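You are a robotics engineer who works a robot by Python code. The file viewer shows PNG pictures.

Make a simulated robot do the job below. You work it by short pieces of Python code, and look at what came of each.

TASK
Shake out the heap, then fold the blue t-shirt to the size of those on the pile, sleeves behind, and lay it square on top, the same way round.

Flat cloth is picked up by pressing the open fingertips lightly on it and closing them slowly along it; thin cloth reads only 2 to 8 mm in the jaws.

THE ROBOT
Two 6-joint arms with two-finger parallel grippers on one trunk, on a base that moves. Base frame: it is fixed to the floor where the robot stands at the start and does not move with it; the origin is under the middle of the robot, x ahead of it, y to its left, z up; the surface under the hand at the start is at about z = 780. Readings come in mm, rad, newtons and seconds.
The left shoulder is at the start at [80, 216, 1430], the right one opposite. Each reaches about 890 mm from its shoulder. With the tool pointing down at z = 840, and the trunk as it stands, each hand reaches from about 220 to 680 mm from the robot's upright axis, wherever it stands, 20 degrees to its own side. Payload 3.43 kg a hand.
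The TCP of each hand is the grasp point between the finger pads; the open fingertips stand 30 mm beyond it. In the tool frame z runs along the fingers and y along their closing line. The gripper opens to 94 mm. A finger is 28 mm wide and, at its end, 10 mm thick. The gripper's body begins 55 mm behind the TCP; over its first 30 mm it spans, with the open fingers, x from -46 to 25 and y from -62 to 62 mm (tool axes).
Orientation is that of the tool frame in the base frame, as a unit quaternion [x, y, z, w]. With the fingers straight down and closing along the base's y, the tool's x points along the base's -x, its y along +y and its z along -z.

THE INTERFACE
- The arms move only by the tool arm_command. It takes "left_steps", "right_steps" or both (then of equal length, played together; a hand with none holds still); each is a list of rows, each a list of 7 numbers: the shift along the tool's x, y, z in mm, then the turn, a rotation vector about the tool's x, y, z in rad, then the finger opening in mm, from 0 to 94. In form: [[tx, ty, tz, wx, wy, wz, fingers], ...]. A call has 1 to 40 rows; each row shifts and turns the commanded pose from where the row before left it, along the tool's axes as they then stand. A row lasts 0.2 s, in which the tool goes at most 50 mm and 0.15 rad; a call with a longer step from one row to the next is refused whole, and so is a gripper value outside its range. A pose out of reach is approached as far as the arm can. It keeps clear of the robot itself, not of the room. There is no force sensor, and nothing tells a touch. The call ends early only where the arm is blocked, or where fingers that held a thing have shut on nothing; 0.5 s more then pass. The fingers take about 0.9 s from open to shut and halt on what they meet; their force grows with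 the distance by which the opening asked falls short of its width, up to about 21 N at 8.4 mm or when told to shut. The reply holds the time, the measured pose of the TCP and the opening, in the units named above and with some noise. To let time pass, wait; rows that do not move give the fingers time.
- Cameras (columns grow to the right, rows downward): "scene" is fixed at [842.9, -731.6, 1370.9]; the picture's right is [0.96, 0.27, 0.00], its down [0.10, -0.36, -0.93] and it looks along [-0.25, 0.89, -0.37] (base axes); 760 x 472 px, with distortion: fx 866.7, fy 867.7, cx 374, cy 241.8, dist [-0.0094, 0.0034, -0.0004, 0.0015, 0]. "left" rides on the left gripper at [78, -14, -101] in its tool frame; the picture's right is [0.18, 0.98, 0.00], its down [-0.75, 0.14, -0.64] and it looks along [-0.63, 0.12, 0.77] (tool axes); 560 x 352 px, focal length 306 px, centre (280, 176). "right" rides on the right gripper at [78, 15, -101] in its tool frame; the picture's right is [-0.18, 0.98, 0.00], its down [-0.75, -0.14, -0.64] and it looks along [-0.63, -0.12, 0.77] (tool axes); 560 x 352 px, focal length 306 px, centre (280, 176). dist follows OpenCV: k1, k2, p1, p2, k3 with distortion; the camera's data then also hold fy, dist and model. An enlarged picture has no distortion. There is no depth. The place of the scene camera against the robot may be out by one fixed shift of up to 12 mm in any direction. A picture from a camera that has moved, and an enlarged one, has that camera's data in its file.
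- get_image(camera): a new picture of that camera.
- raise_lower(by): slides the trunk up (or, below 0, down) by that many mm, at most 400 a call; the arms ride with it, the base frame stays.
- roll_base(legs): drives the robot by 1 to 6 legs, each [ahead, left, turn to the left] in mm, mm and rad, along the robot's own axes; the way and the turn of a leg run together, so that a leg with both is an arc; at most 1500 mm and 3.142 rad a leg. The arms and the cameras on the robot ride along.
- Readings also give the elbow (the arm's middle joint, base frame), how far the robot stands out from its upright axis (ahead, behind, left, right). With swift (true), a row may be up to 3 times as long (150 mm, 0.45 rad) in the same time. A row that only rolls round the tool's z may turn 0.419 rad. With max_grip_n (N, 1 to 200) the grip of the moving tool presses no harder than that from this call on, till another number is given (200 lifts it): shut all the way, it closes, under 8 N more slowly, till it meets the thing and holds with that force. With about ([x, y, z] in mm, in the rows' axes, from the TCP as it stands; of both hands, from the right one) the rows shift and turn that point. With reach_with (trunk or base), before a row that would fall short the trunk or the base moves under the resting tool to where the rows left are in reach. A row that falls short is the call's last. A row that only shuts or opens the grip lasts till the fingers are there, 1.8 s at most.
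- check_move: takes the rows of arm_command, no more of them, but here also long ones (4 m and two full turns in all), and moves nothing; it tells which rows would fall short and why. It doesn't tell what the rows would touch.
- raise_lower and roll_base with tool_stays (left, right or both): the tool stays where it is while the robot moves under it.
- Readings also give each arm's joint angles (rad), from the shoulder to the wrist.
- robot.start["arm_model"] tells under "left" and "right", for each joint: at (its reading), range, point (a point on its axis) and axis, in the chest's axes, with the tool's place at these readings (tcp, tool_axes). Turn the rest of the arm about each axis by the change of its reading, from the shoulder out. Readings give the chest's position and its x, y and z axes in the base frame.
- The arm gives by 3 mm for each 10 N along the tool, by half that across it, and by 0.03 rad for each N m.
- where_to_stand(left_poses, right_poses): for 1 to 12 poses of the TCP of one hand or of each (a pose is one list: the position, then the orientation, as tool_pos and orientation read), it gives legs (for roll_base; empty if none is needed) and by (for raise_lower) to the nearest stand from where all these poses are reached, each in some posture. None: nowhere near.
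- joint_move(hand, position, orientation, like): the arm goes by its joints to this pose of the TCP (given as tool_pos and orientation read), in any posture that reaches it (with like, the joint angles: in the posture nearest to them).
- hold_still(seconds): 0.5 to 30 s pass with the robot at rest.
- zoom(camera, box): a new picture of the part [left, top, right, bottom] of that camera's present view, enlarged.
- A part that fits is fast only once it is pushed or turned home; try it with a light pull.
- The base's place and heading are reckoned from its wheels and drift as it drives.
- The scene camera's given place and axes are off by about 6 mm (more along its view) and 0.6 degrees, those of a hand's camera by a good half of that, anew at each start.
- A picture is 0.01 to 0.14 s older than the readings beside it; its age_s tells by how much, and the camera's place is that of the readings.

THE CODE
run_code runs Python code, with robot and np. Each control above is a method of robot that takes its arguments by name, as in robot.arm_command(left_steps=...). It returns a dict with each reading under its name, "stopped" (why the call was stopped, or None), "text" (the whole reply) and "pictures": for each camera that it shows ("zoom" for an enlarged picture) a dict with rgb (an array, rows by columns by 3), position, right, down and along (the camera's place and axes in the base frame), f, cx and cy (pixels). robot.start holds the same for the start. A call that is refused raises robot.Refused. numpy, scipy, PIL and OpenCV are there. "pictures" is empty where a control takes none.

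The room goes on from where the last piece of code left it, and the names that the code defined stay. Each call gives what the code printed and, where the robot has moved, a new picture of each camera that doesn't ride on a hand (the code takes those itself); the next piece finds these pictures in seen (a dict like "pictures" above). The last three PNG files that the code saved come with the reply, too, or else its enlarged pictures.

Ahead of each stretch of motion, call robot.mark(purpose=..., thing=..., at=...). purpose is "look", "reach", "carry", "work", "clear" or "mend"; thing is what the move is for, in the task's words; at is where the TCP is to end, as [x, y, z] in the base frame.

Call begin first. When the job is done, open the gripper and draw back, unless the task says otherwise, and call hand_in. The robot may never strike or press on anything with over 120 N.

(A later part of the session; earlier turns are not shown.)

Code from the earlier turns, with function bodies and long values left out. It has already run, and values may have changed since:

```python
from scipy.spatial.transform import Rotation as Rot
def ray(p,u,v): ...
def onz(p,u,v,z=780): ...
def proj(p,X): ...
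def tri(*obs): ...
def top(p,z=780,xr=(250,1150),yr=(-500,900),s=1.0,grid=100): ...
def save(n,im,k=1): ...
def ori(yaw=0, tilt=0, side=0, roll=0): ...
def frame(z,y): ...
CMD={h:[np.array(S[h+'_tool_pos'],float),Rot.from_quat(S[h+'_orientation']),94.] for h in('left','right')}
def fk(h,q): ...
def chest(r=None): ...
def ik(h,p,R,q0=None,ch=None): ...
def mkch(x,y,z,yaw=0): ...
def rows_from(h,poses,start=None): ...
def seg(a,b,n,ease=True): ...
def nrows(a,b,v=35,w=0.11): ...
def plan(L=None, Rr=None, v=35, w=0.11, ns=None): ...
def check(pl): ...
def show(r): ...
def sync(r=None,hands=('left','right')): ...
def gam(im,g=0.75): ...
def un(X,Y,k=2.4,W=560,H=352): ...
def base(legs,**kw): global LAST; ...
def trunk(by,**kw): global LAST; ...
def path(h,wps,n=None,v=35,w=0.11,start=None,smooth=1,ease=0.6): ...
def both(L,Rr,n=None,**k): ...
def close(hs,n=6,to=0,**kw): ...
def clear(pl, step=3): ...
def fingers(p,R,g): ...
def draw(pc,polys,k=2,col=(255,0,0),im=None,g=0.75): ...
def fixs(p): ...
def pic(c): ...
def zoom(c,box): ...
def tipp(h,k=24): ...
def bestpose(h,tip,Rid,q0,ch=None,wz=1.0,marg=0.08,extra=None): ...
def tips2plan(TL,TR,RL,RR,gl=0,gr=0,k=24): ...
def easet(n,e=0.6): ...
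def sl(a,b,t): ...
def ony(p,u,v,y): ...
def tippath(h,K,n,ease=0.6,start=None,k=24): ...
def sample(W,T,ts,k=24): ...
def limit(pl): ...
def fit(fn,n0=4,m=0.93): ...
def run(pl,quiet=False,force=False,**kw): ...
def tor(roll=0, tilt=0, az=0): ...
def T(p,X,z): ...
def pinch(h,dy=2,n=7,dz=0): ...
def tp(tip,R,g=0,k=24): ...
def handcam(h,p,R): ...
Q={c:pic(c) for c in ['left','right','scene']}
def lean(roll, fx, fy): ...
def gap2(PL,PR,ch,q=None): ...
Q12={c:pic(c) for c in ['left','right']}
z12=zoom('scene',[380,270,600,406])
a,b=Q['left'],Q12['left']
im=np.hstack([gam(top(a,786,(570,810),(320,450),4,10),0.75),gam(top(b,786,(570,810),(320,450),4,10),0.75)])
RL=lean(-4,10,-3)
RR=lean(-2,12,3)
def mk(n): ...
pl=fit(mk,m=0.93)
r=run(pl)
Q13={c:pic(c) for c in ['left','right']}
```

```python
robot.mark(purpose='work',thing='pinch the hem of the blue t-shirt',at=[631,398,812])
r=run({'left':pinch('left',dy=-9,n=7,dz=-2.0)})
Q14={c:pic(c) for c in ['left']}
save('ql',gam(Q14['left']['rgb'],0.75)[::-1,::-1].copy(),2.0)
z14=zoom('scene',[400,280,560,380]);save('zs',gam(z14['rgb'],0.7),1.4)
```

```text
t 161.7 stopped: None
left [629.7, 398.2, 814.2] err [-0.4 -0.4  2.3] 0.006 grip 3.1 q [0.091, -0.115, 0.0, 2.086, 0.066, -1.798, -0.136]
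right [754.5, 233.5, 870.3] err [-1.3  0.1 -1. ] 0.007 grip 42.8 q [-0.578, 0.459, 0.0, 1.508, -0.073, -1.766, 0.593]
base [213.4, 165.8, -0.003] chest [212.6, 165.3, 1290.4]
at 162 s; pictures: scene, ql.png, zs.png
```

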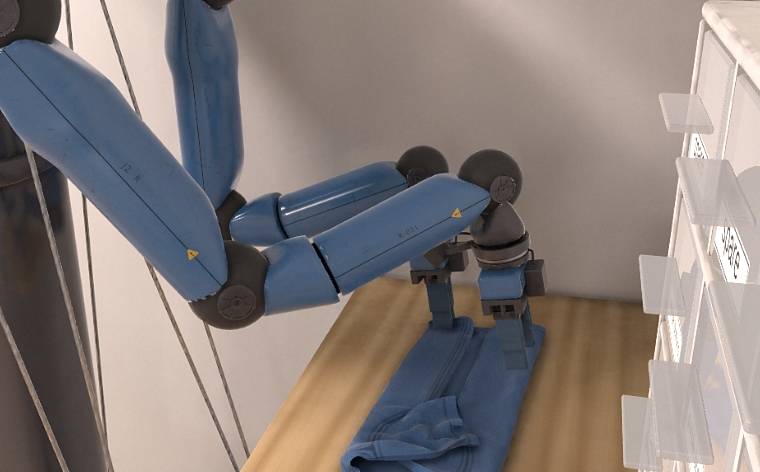

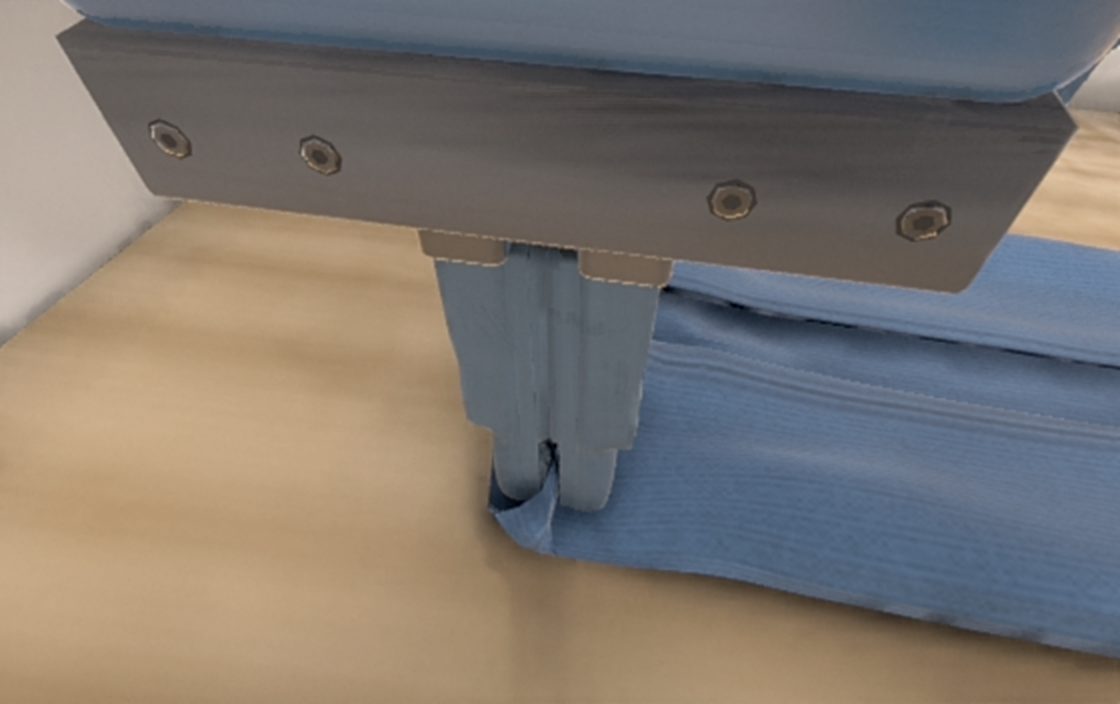

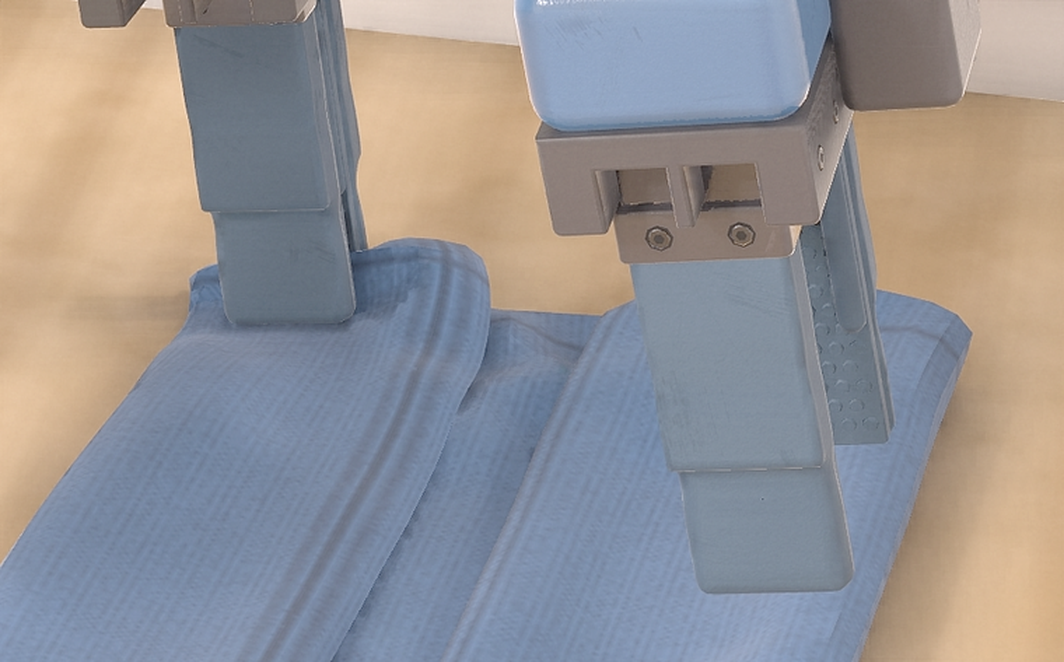

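```python
zl=zoom('left',[240,55,360,150]);save('zl',gam(zl['rgb'],0.6)[::-1,::-1].copy(),2.2)
zs=zoom('scene',[415,300,495,350]);save('zs',gam(zs['rgb'],0.6),1.5)
```

```text
at 162 s; pictures: zl.png, zs.png
```

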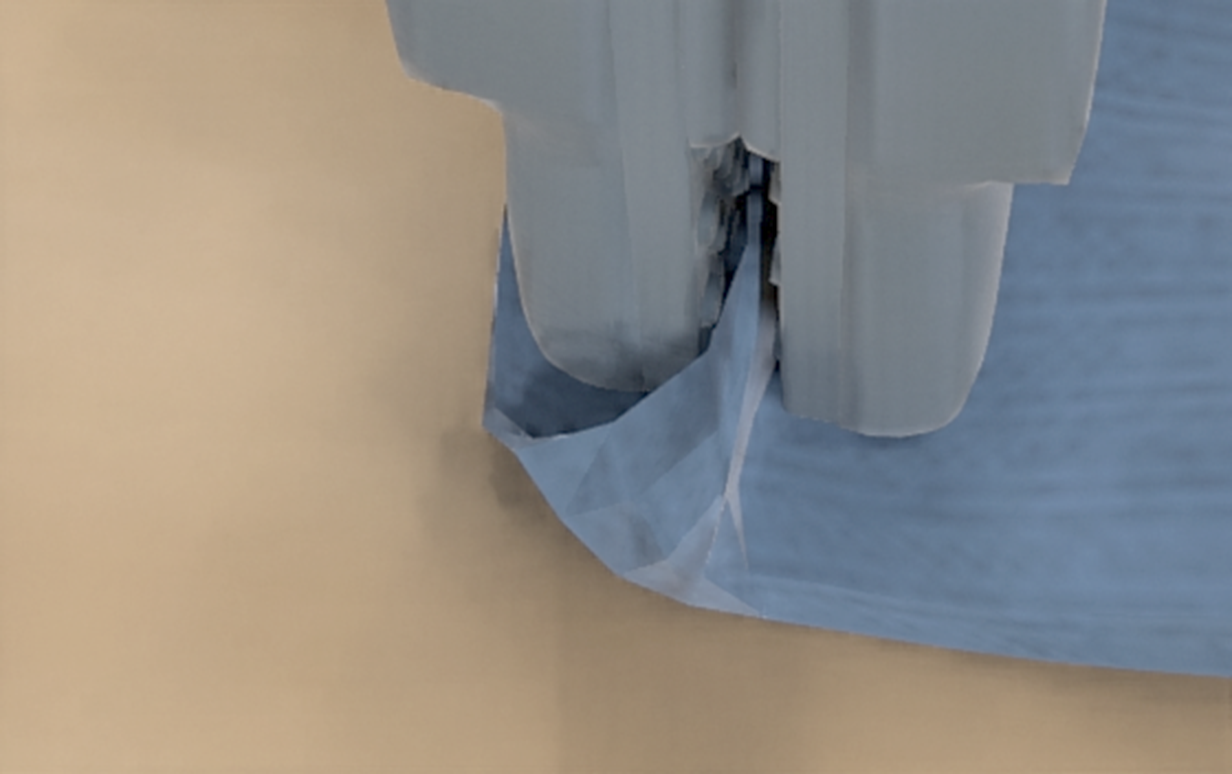

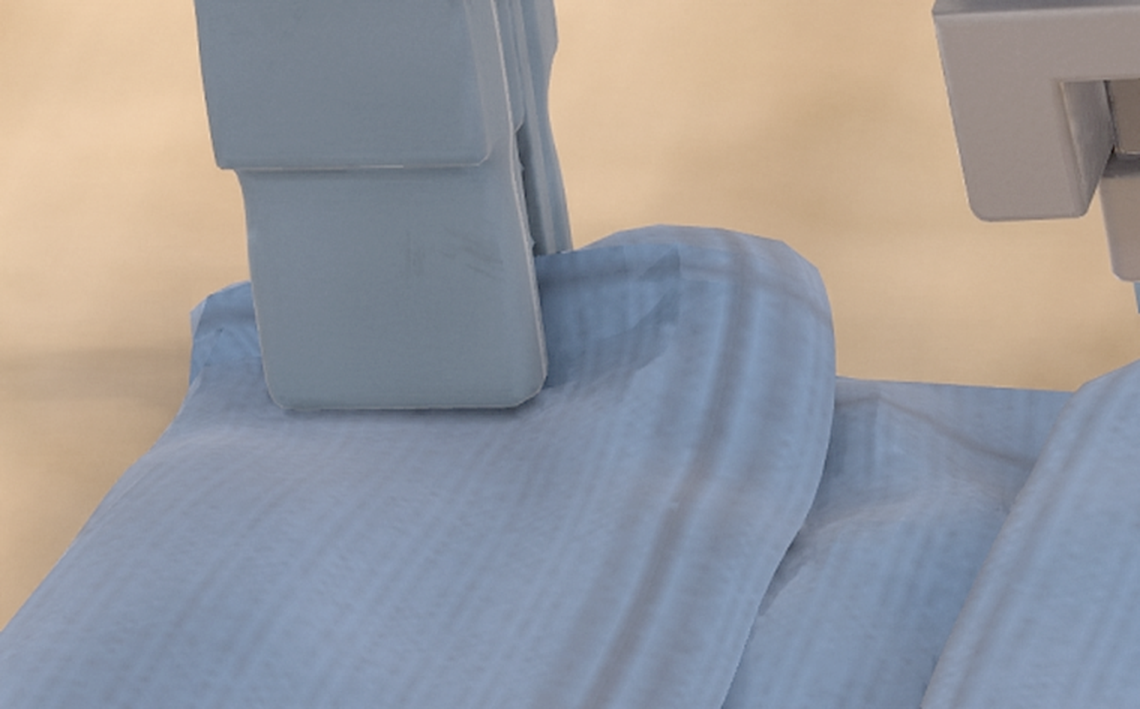

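```python
RL=lean(-4,1.5,0)
robot.mark(purpose='mend',thing='hem of the blue t-shirt',at=[635,382,819])
W=tippath('left',[tp([635,392,787.5],lean(-4,7,-2),18,30),tp([635,382,790],RL,38,30)],0)
pl={'left':sample(W,[0,0.45,1],easet(4,0.2))};check(pl)
r=run(pl)
zl=zoom('left',[190,20,410,170]);save('zl',gam(zl['rgb'],0.6)[::-1,::-1].copy(),2.2)
zs=zoom('scene',[415,300,495,350]);save('zs',gam(zs['rgb'],0.6),1.5)
```

```text
4 rows; every row is in reach
t 163.0 stopped: None
left [633.3, 382.0, 819.5] err [-0.9  0.  -0.5] 0.006 grip 38.0 q [0.003, -0.019, 0.0, 2.014, 0.002, -1.969, -0.068]
right [755.0, 233.8, 870.2] err [-0.8  0.4 -1.1] 0.007 grip 42.8 q [-0.578, 0.461, 0.0, 1.508, -0.073, -1.768, 0.593]
base [213.4, 165.7, -0.003] chest [213.2, 165.6, 1290.4]
at 163 s; pictures: scene, zl.png, zs.png
```

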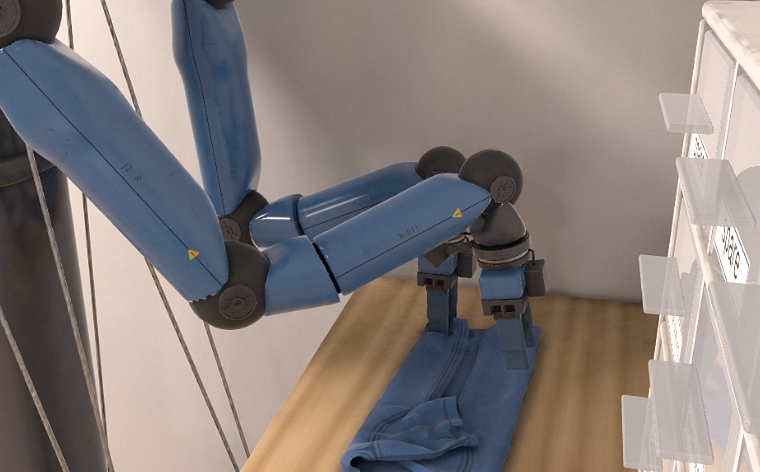

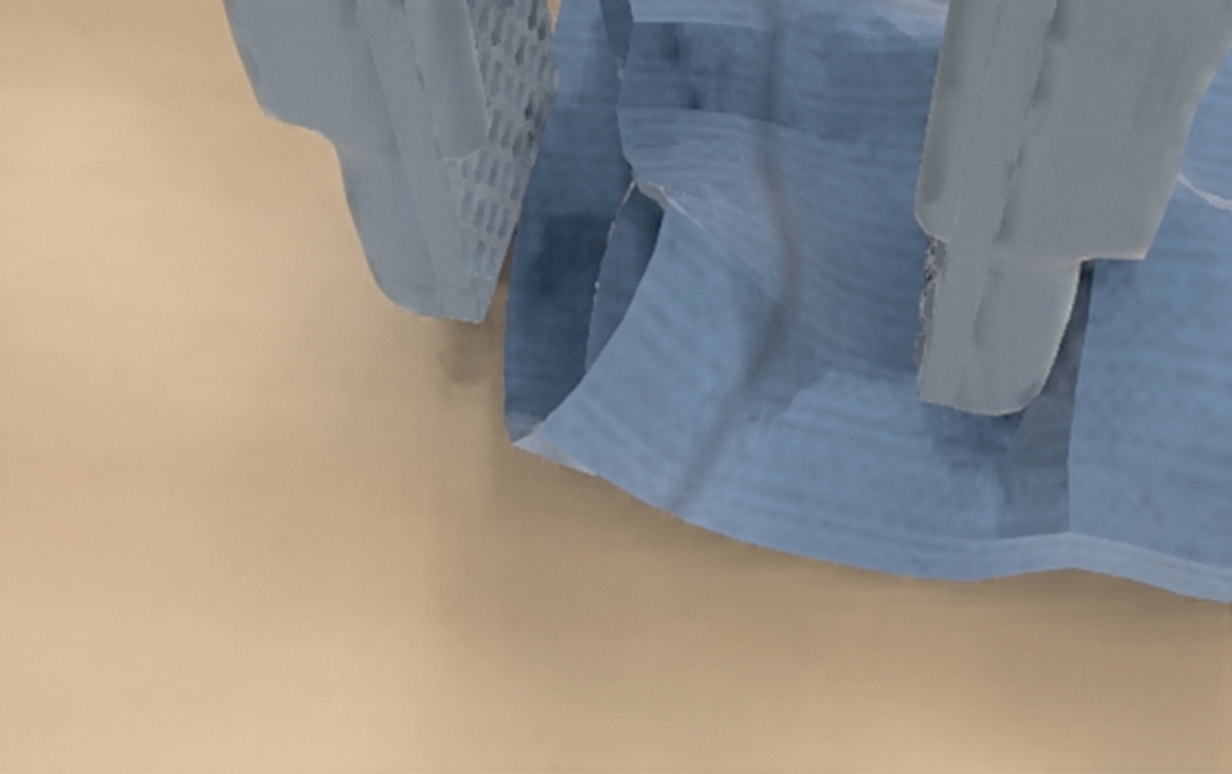

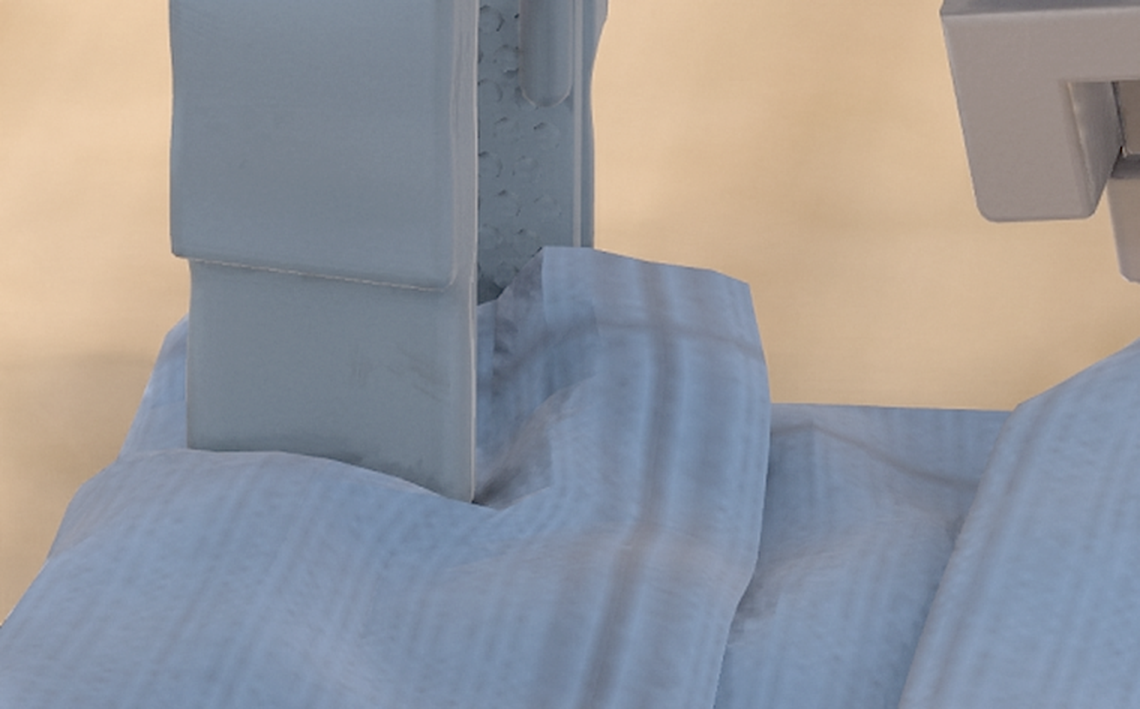

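```python
Q15={c:pic(c) for c in ['left','right']}
z15=zoom('scene',[330,300,600,468])
im=np.hstack([gam(top(Q15['left'],780,(570,810),(300,450),4,10),0.7),gam(top(z15,783,(570,810),(300,450),4,10),0.7)])
save('t',im)
save('zs',gam(z15['rgb'],0.7),1.5)
save('qr',gam(Q15['right']['rgb'],0.75)[::-1,::-1].copy(),2.0)
k=2.2
for nm,(X,Y) in [('bottom edge',(505,400)),('bottom edge',(520,230)),('bottom edge',(560,10)),('2nd',(590,340)),('2nd',(612,220)),('corner',(515,443)),('near edge',(950,580))]:
    print(nm,[onz(zl,*un(X,Y,k),z).round(0) for z in (779,783)])
```

```text
bottom edge [array([617., 402., 779.]), array([615., 401., 783.])]
bottom edge [array([636., 404., 779.]), array([634., 403., 783.])]
bottom edge [array([666., 405., 779.]), array([663., 405., 783.])]
2nd [array([625., 395., 779.]), array([622., 394., 783.])]
2nd [array([638., 395., 779.]), array([636., 394., 783.])]
corner [array([613., 400., 779.]), array([611., 399., 783.])]
near edge [array([605., 359., 779.]), array([604., 360., 783.])]
at 163 s; pictures: t.png, zs.png, qr.png
```

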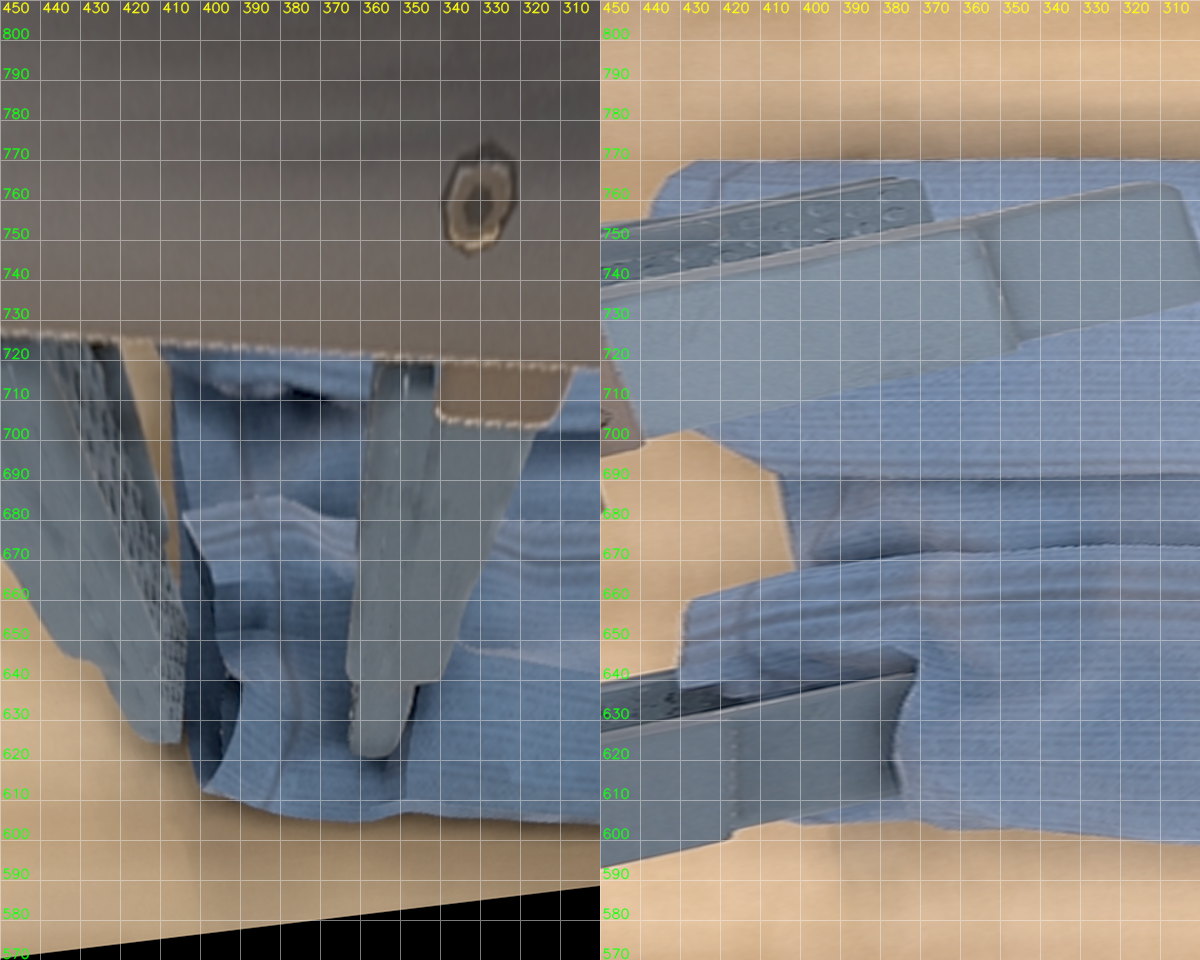

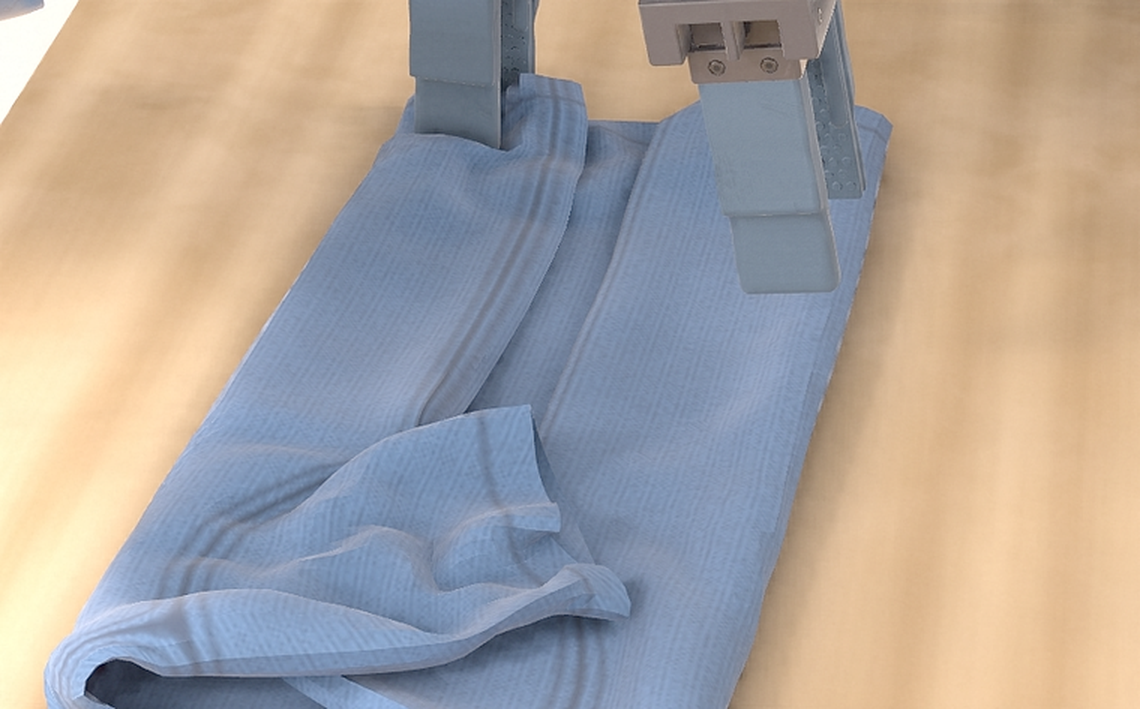

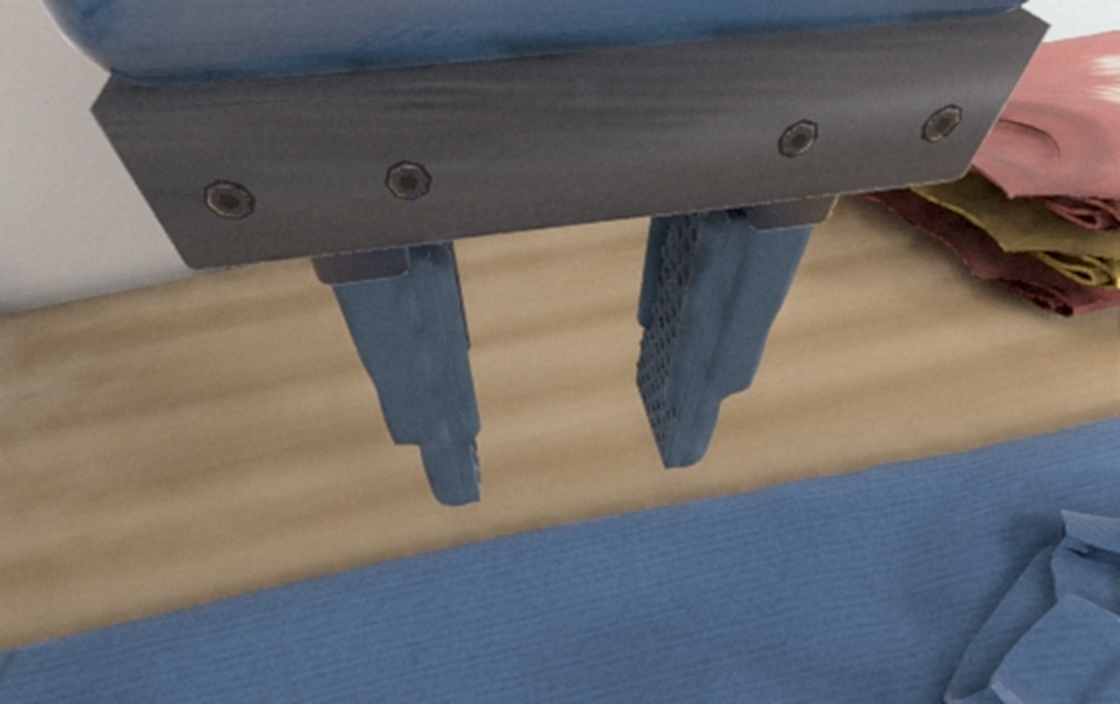

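```python
def outer(xy,z,R,g,s=1):
    # pose with the pad edge of the outer finger (tool y sign s) over xy, its sole at height z
    e=R.apply([0,s*g/2,30]);so=R.apply([0,s*(g/2+5),30])
    return [np.array([xy[0]-e[0],xy[1]-e[1],z-so[2]]),R,g]
robot.mark(purpose='mend',thing='hem of the blue t-shirt',at=[633,382,810])
pl={'left':path('left',[outer((636,394),784,lean(-4,1,-6),32),outer((636,393.5),777.5,lean(-4,0.5,-7),31)],n=4,ease=0.3)}
check(pl);r=run(pl)
R=Rot.from_quat(r['left_orientation']);p=np.array(r['left_tool_pos']);g=r['left_grip_width']
print('outer sole',(p+R.apply([0,g/2+5,30])).round(1),'inner sole',(p+R.apply([0,-g/2-2,30])).round(1))
zl=zoom('left',[190,20,410,170]);save('zl',gam(zl['rgb'],0.6)[::-1,::-1].copy(),2.2)
```

```text
4 rows; every row is in reach
t 164.3 stopped: None
left [633.8, 381.9, 813.4] err [-0.8  0.1  3.6] 0.004 grip 28.8 q [0.073, -0.009, 0.0, 1.977, 0.127, -1.967, -0.094]
right [754.6, 233.5, 870.8] err [-1.2  0.1 -0.5] 0.006 grip 42.8 q [-0.578, 0.461, 0.0, 1.506, -0.073, -1.766, 0.593]
base [213.3, 165.7, -0.003] chest [212.2, 164.9, 1290.6]
outer sole [635.4 397.6 781.3] inner sole [632.9 362.1 785.5]
at 164 s; pictures: scene, zl.png
```

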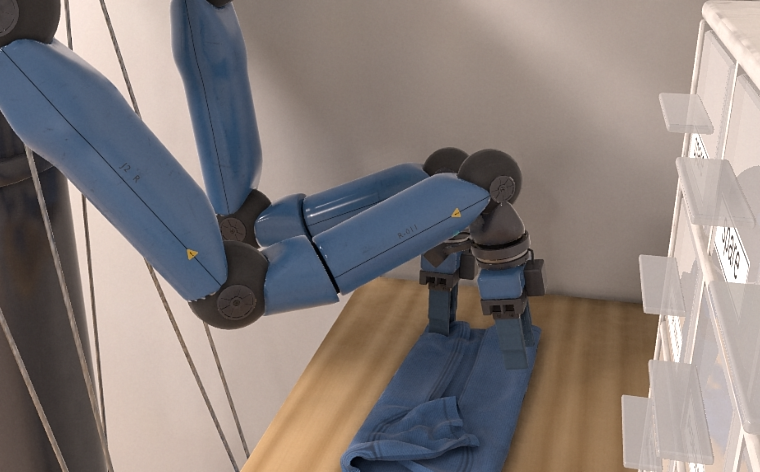

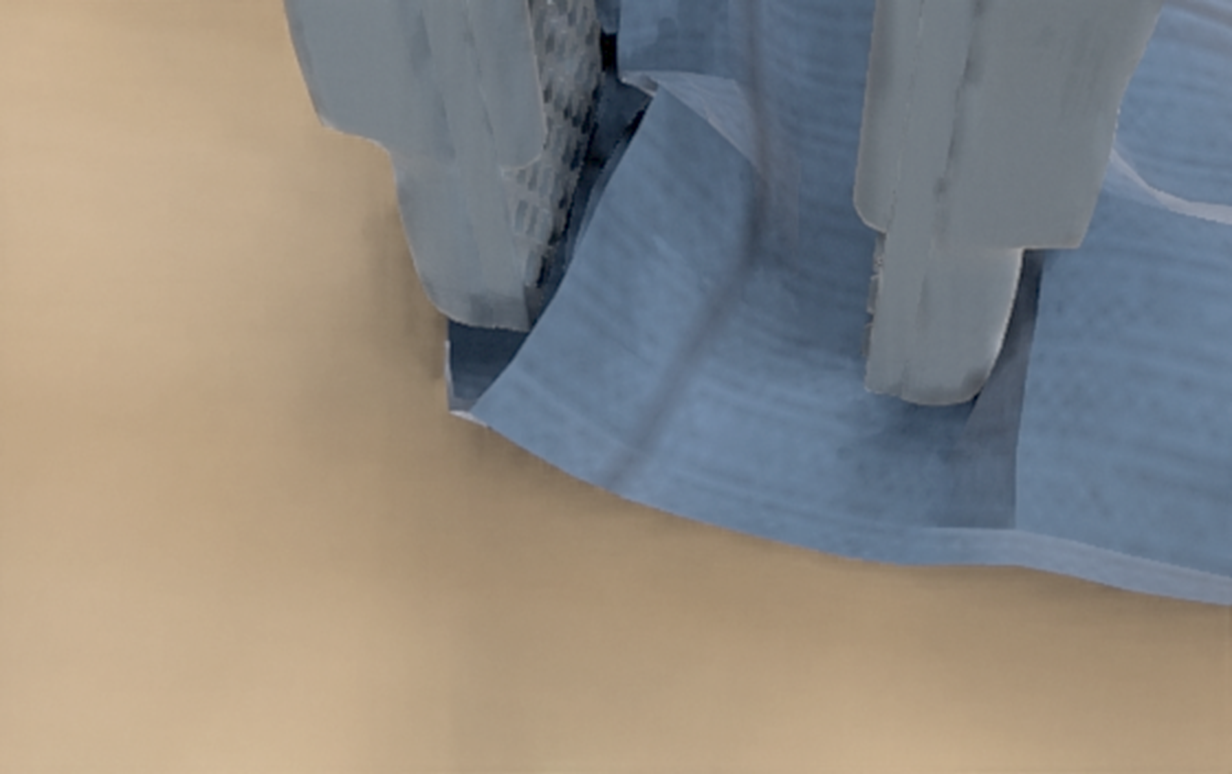

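```python
R=CMD['left'][1]
gs=np.linspace(28,0,8)[1:];ys=np.linspace(393,369,8)[1:]
P=[outer((635,y),779.0,R,float(g)) for y,g in zip(ys,gs)]
pl={'left':P+[P[-1]]};check(pl)
robot.mark(purpose='mend',thing='hem of the blue t-shirt',at=list(map(float,P[-1][0].round())))
r=run(pl)
R=Rot.from_quat(r['left_orientation']);p=np.array(r['left_tool_pos']);g=r['left_grip_width']
print('outer sole',(p+R.apply([0,g/2+5,30])).round(1),'inner sole',(p+R.apply([0,-g/2-2,30])).round(1))
zl=zoom('left',[190,20,410,170]);save('zl',gam(zl['rgb'],0.6)[::-1,::-1].copy(),2.2)
zs=zoom('scene',[410,295,550,382]);save('zs',gam(zs['rgb'],0.6),1.5)
```

```text
8 rows; every row is in reach
t 166.0 stopped: None
left [634.5, 373.5, 812.9] err [-0.2  0.8  3.5] 0.006 grip 7.7 q [0.052, -0.01, 0.0, 1.977, 0.136, -1.96, -0.066]
right [754.7, 233.9, 870.9] err [-1.1  0.5 -0.4] 0.006 grip 42.8 q [-0.578, 0.461, 0.0, 1.506, -0.073, -1.768, 0.593]
base [213.4, 165.8, -0.003] chest [212.3, 165.6, 1290.4]
outer sole [635.4 378.5 782. ] inner sole [634.5 363.9 783.9]
at 166 s; pictures: scene, zl.png, zs.png
```

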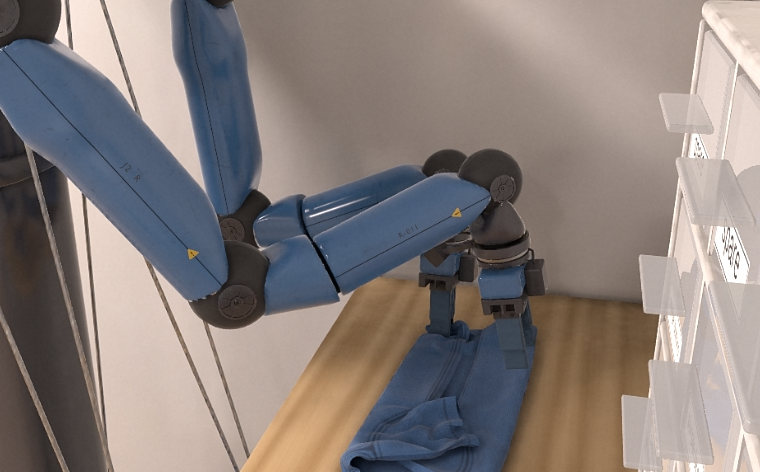

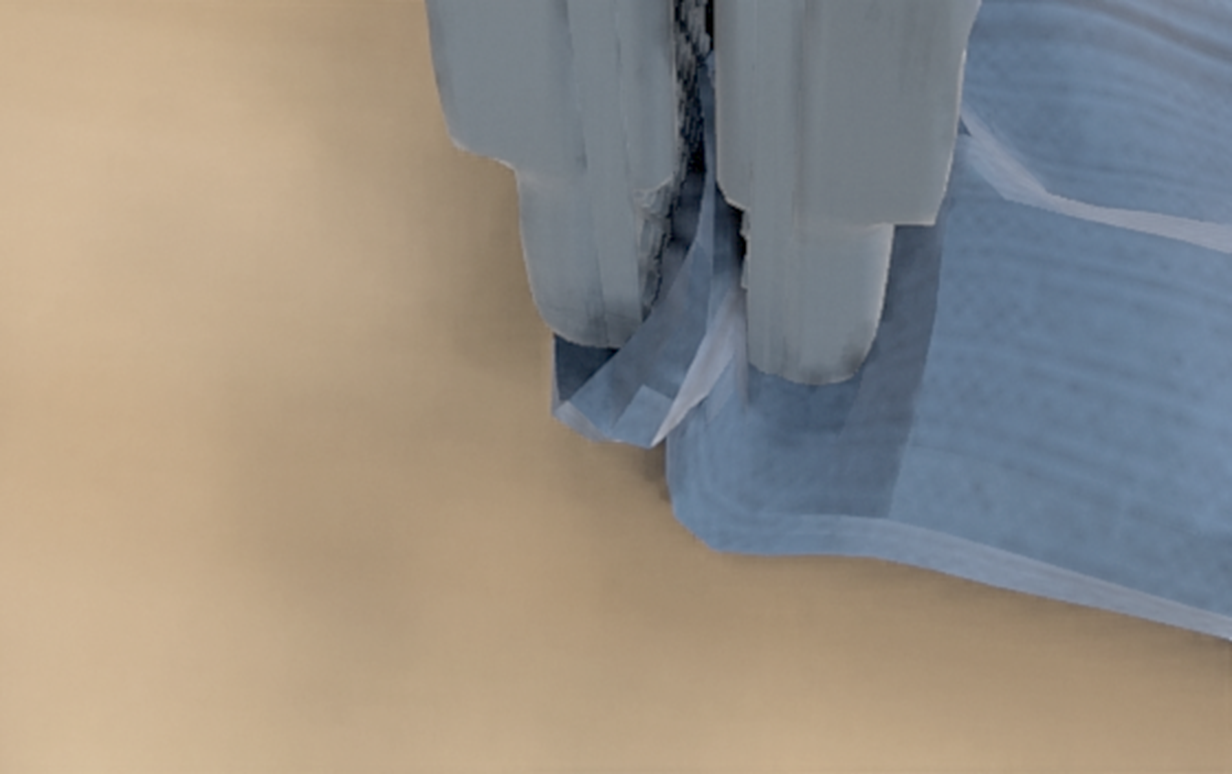

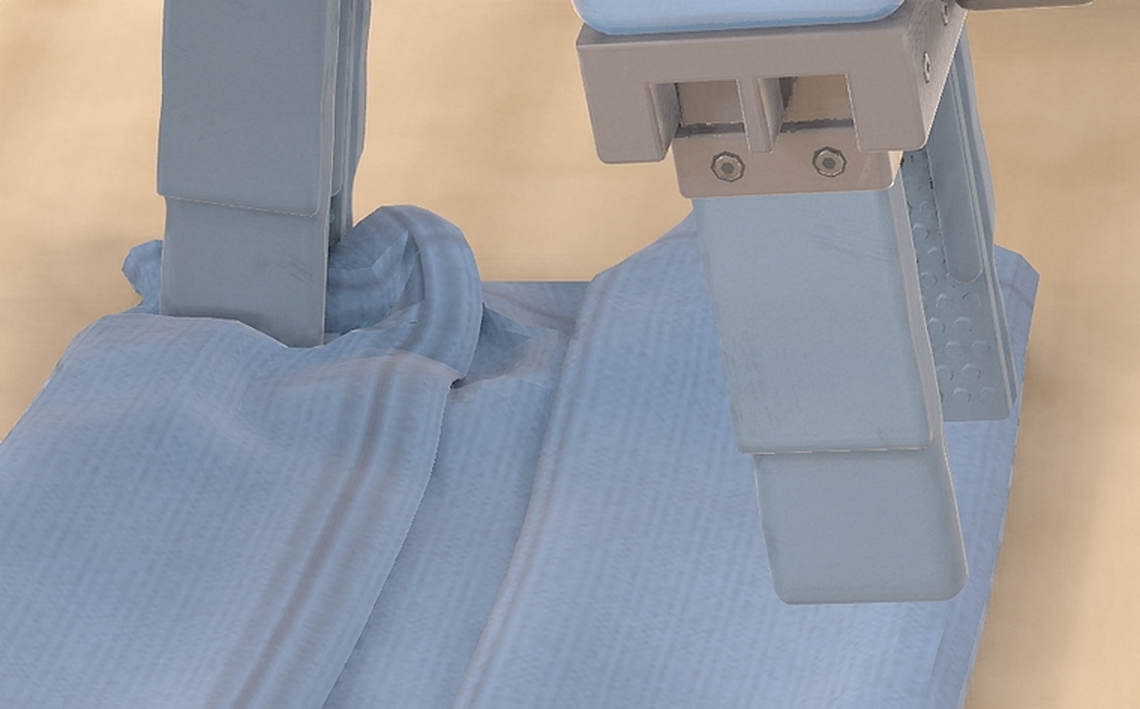

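```python
ch=chest()
for lx in (38,42):
  print(lx,gap2(tp([635,369,794],lean(-4,lx,-3),0,30),tp([747,378,782],lean(-2,1,-1),34,30),ch))
  print(lx,gap2(tp([635,369,794],lean(-4,lx,-3),0,30),tp([747,390,782],lean(-2,2,-5),38,30),ch))
RL=lean(-4,40,-3);RR=lean(-2,3,0)
def mk(n):
    t=easet(n,0.6)
    WL=tippath('left',[tp([635,369,794],lean(-4,8,-6),0,30),tp([635,369,796],RL,0,30),tp([635,369,796],RL,0,30)],0,k=30) 
    WR=tippath('right',[tp([758,262,838],lean(-2,11,3),42,30),tp([748,379,816],RR,36,30)],0,k=30)
    return {'left':sample(WL,[0,0.15,0.75,1],t,k=30),'right':sample(WR,[0,0.4,1],t,k=30)}
pl=fit(mk,m=0.9);clear(pl,1);check(pl)
```

```text
38 gap   31 ymax  447 xmax  805 zmin  824 err 0.0 0.0 wd 370 682 [-0.   -0.44  0.    2.22  0.05 -1.13 -0.07] [-0.76  0.98  0.    0.38 -0.02 -1.36  0.8 ]
38 gap   27 ymax  466 xmax  802 zmin  824 err 0.0 11.8 wd 370 684 [-0.   -0.44  0.    2.22  0.05 -1.13 -0.07] [-0.8   1.06  0.    0.22 -0.09 -1.3   0.86]
42 gap   38 ymax  447 xmax  805 zmin  813 err 0.0 0.0 wd 372 682 [-0.01 -0.48  0.    2.22  0.05 -1.01 -0.08] [-0.76  0.98  0.    0.38 -0.02 -1.36  0.8 ]
42 gap   34 ymax  466 xmax  802 zmin  813 err 0.0 11.8 wd 372 684 [-0.01 -0.48  0.    2.22  0.05 -1.01 -0.08] [-0.8   1.06  0.    0.22 -0.09 -1.3   0.86]
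gap 34 (at 7) xmax 801 ymax 448 zmin(body) 821 ikerr 0.0 0.0 [-0.01 -0.46  0.    2.23  0.05 -1.07 -0.07] [-0.77  0.86  0.    0.73 -0.04 -1.55  0.8 ]
10 rows; every row is in reach
at 166 s; pictures: scene
```

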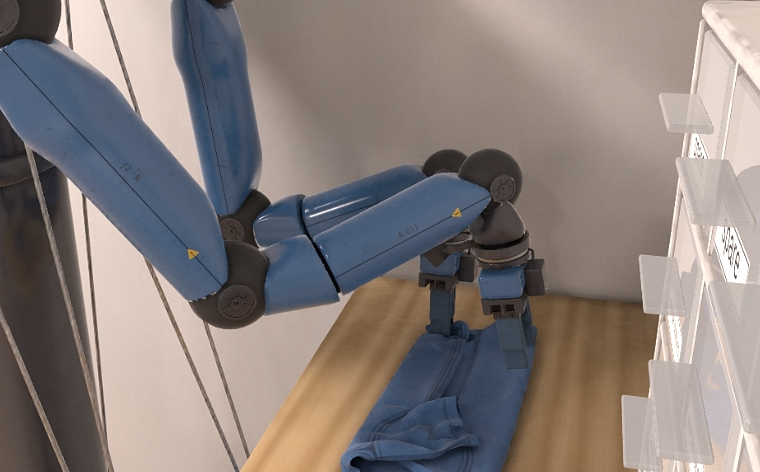

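```python
RL=lean(-4,34,-3);RR=lean(-2,3,0)
def mk(n):
    t=easet(n,0.6)
    WL=tippath('left',[tp([635,369,792],lean(-4,8,-6),0,30),tp([635,369,795],RL,0,30),tp([635,369,795],RL,0,30)],0,k=30) 
    WR=tippath('right',[tp([758,262,838],lean(-2,11,3),42,30),tp([747,378,814],RR,36,30)],0,k=30)
    return {'left':sample(WL,[0,0.15,0.75,1],t,k=30),'right':sample(WR,[0,0.4,1],t,k=30)}
pl=fit(mk,m=0.9);clear(pl,1);check(pl)
robot.mark(purpose='reach',thing='far hem corner of the blue t-shirt',at=list(map(float,pl['right'][-1][0].round())))
r=run(pl)
Q16={c:pic(c) for c in ['left','right']}
save('qr',gam(Q16['right']['rgb'],0.65)[::-1,::-1].copy(),2.4)
save('ql',gam(Q16['left']['rgb'],0.75)[::-1,::-1].copy(),2.0)
z16=zoom('scene',[410,295,570,395]);save('zs',gam(z16['rgb'],0.6),1.5)
```

```text
gap 19 (at 6) xmax 800 ymax 447 zmin(body) 835 ikerr 0.0 0.0 [-0.   -0.39  0.    2.23  0.05 -1.24 -0.07] [-0.77  0.85  0.    0.73 -0.04 -1.55  0.8 ]
8 rows; every row is in reach
t 168.0 stopped: None
left [617.2, 370.5, 819.8] err [-1.  0. -0.] 0.005 grip 6.5 q [-0.003, -0.396, 0.0, 2.234, 0.051, -1.248, -0.068]
right [744.5, 378.8, 843.0] err [-0.9  0.8 -1. ] 0.004 grip 36.7 q [-0.771, 0.852, 0.0, 0.735, -0.037, -1.553, 0.808]
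base [213.4, 165.7, -0.003] chest [213.1, 166.1, 1290.4]
at 168 s; pictures: scene, qr.png, ql.png, zs.png
```

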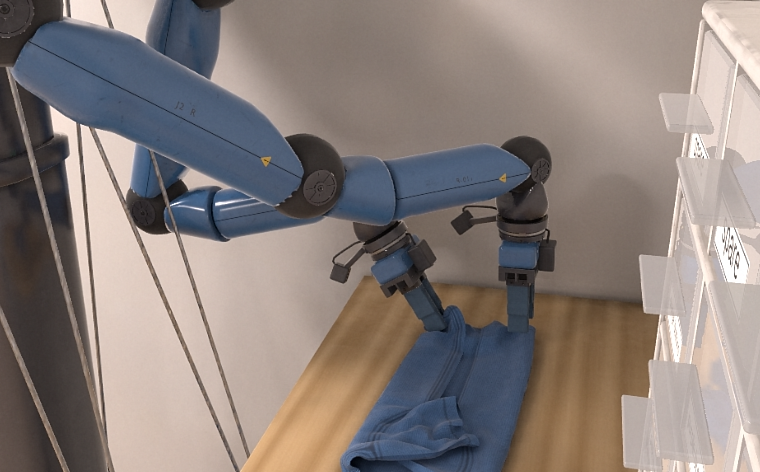

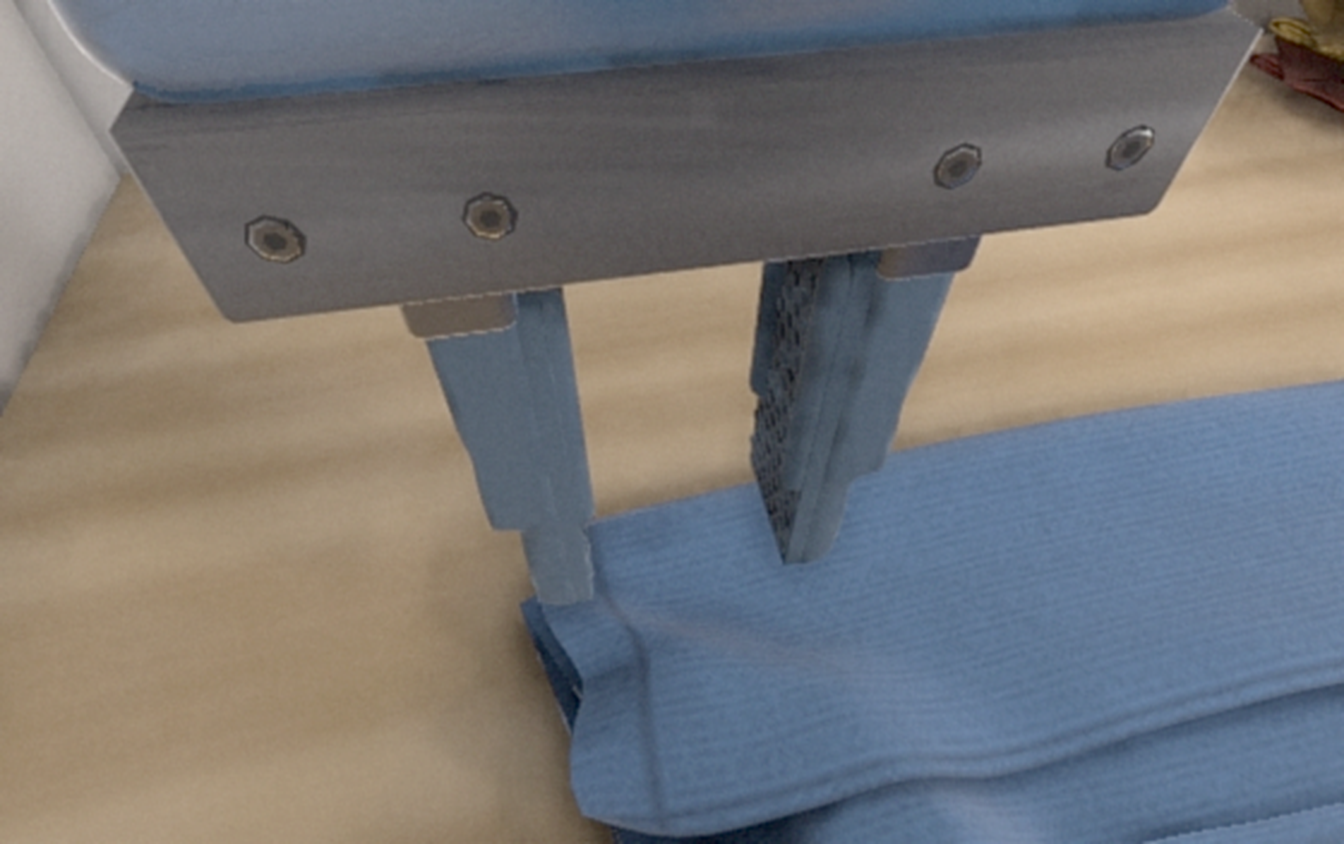

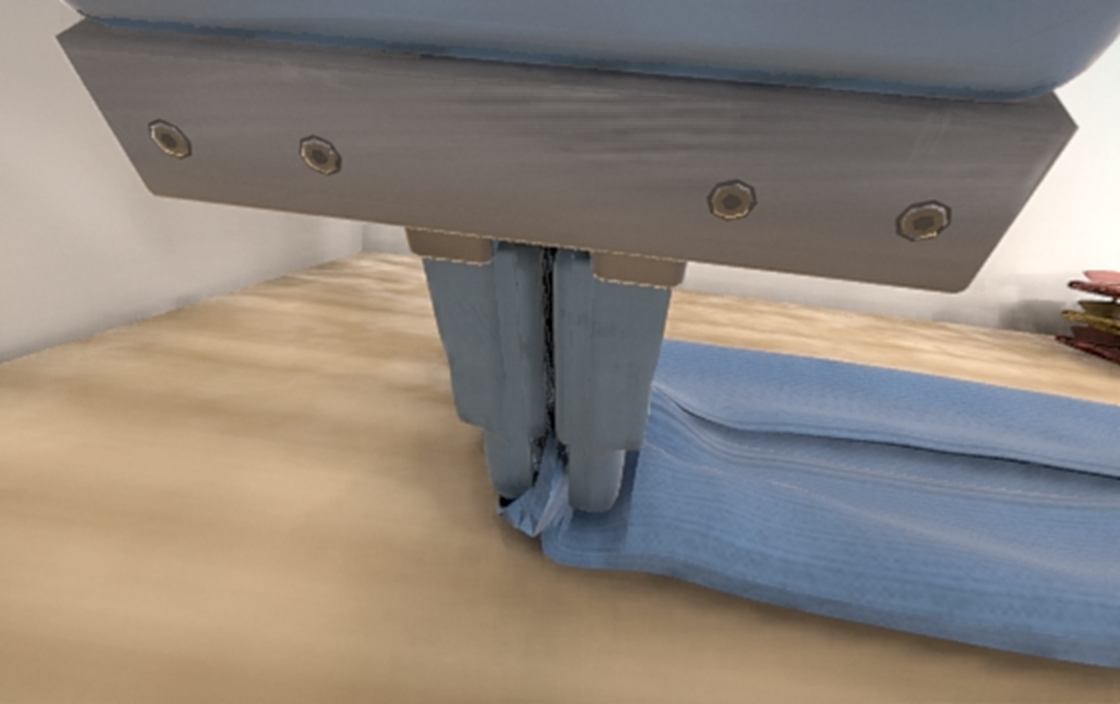

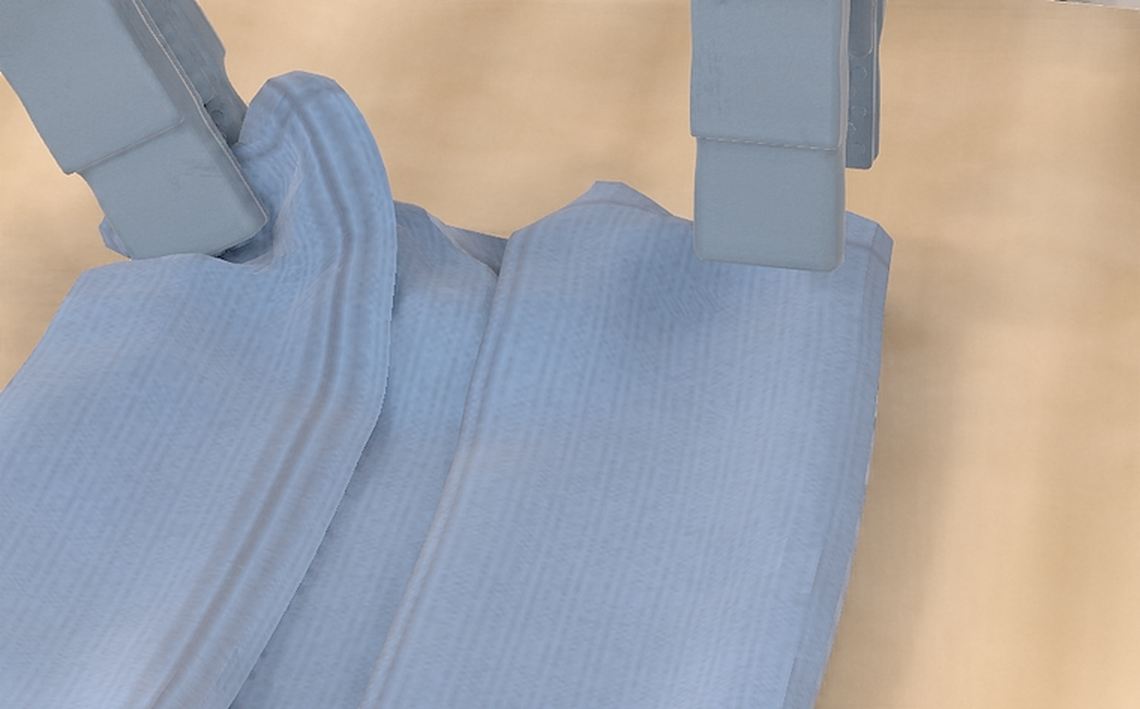

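```python
b=Q16['right']
for nm,(X,Y) in [('corner',(522,603)),('bottom edge',(540,660)),('bottom edge',(570,732)),('bottom edge',(618,835)),('top edge',(560,640)),('top edge',(582,685)),('far edge',(596,520)),('far edge',(900,452)),('far edge',(1300,385))]:
    print(nm,[onz(b,*un(X,Y),z).round(0) for z in (781,790,798)])
print('corner',tri((b,*un(524,602)),(z16,880/1.5,226/1.5)))
save('t',gam(top(b,783,(680,800),(320,450),6,10),0.7))
for y,fx,fy in [(381,1,0),(383,2,0),(385,2,-3),(390,2,-6)]:
    pl={'right':path('right',[tp([748,y,780],lean(-6,fx,fy),34,30)],n=4)};print(y,fx,fy,end=' ');check(pl)
```

```text
corner [array([755., 413., 781.]), array([750., 412., 790.]), array([745., 411., 798.])]
bottom edge [array([740., 410., 781.]), array([735., 410., 790.]), array([731., 409., 798.])]
bottom edge [array([722., 406., 781.]), array([719., 405., 790.]), array([716., 405., 798.])]
bottom edge [array([701., 399., 781.]), array([698., 399., 790.]), array([696., 399., 798.])]
top edge [array([743., 405., 781.]), array([739., 405., 790.]), array([735., 404., 798.])]
top edge [array([732., 402., 781.]), array([728., 402., 790.]), array([724., 401., 798.])]
far edge [array([775., 392., 781.]), array([768., 392., 790.]), array([763., 393., 798.])]
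far edge [array([779., 305., 781.]), array([772., 310., 790.]), array([766., 315., 798.])]
far edge [array([776., 174., 781.]), array([769., 187., 790.]), array([763., 198., 798.])]
corner (array([755.75955878, 413.6250502 , 788.84541052]), [4.8424759691947, 4.842475969194576])
381 1 0 4 rows; every row is in reach
383 2 0 4 rows; every row is in reach
385 2 -3 4 rows; right hand would fall short: row 4 (row 4: the arm is stretched; short by 7.0 mm and 0.017 rad; the last pose is in reach with the trunk moved by -50.0 mm; with reach_with the robot looks for a place from which the rows are in reach)
390 2 -6 4 rows; right hand would fall short: row 3, 4 (row 3: the arm is stretched; short by 9.0 mm and 0.035 rad; the last pose is in reach with the trunk moved by -50.0 mm; with reach_with the robot looks for a place from which the rows are in reach)
at 168 s; pictures: scene, t.png
```

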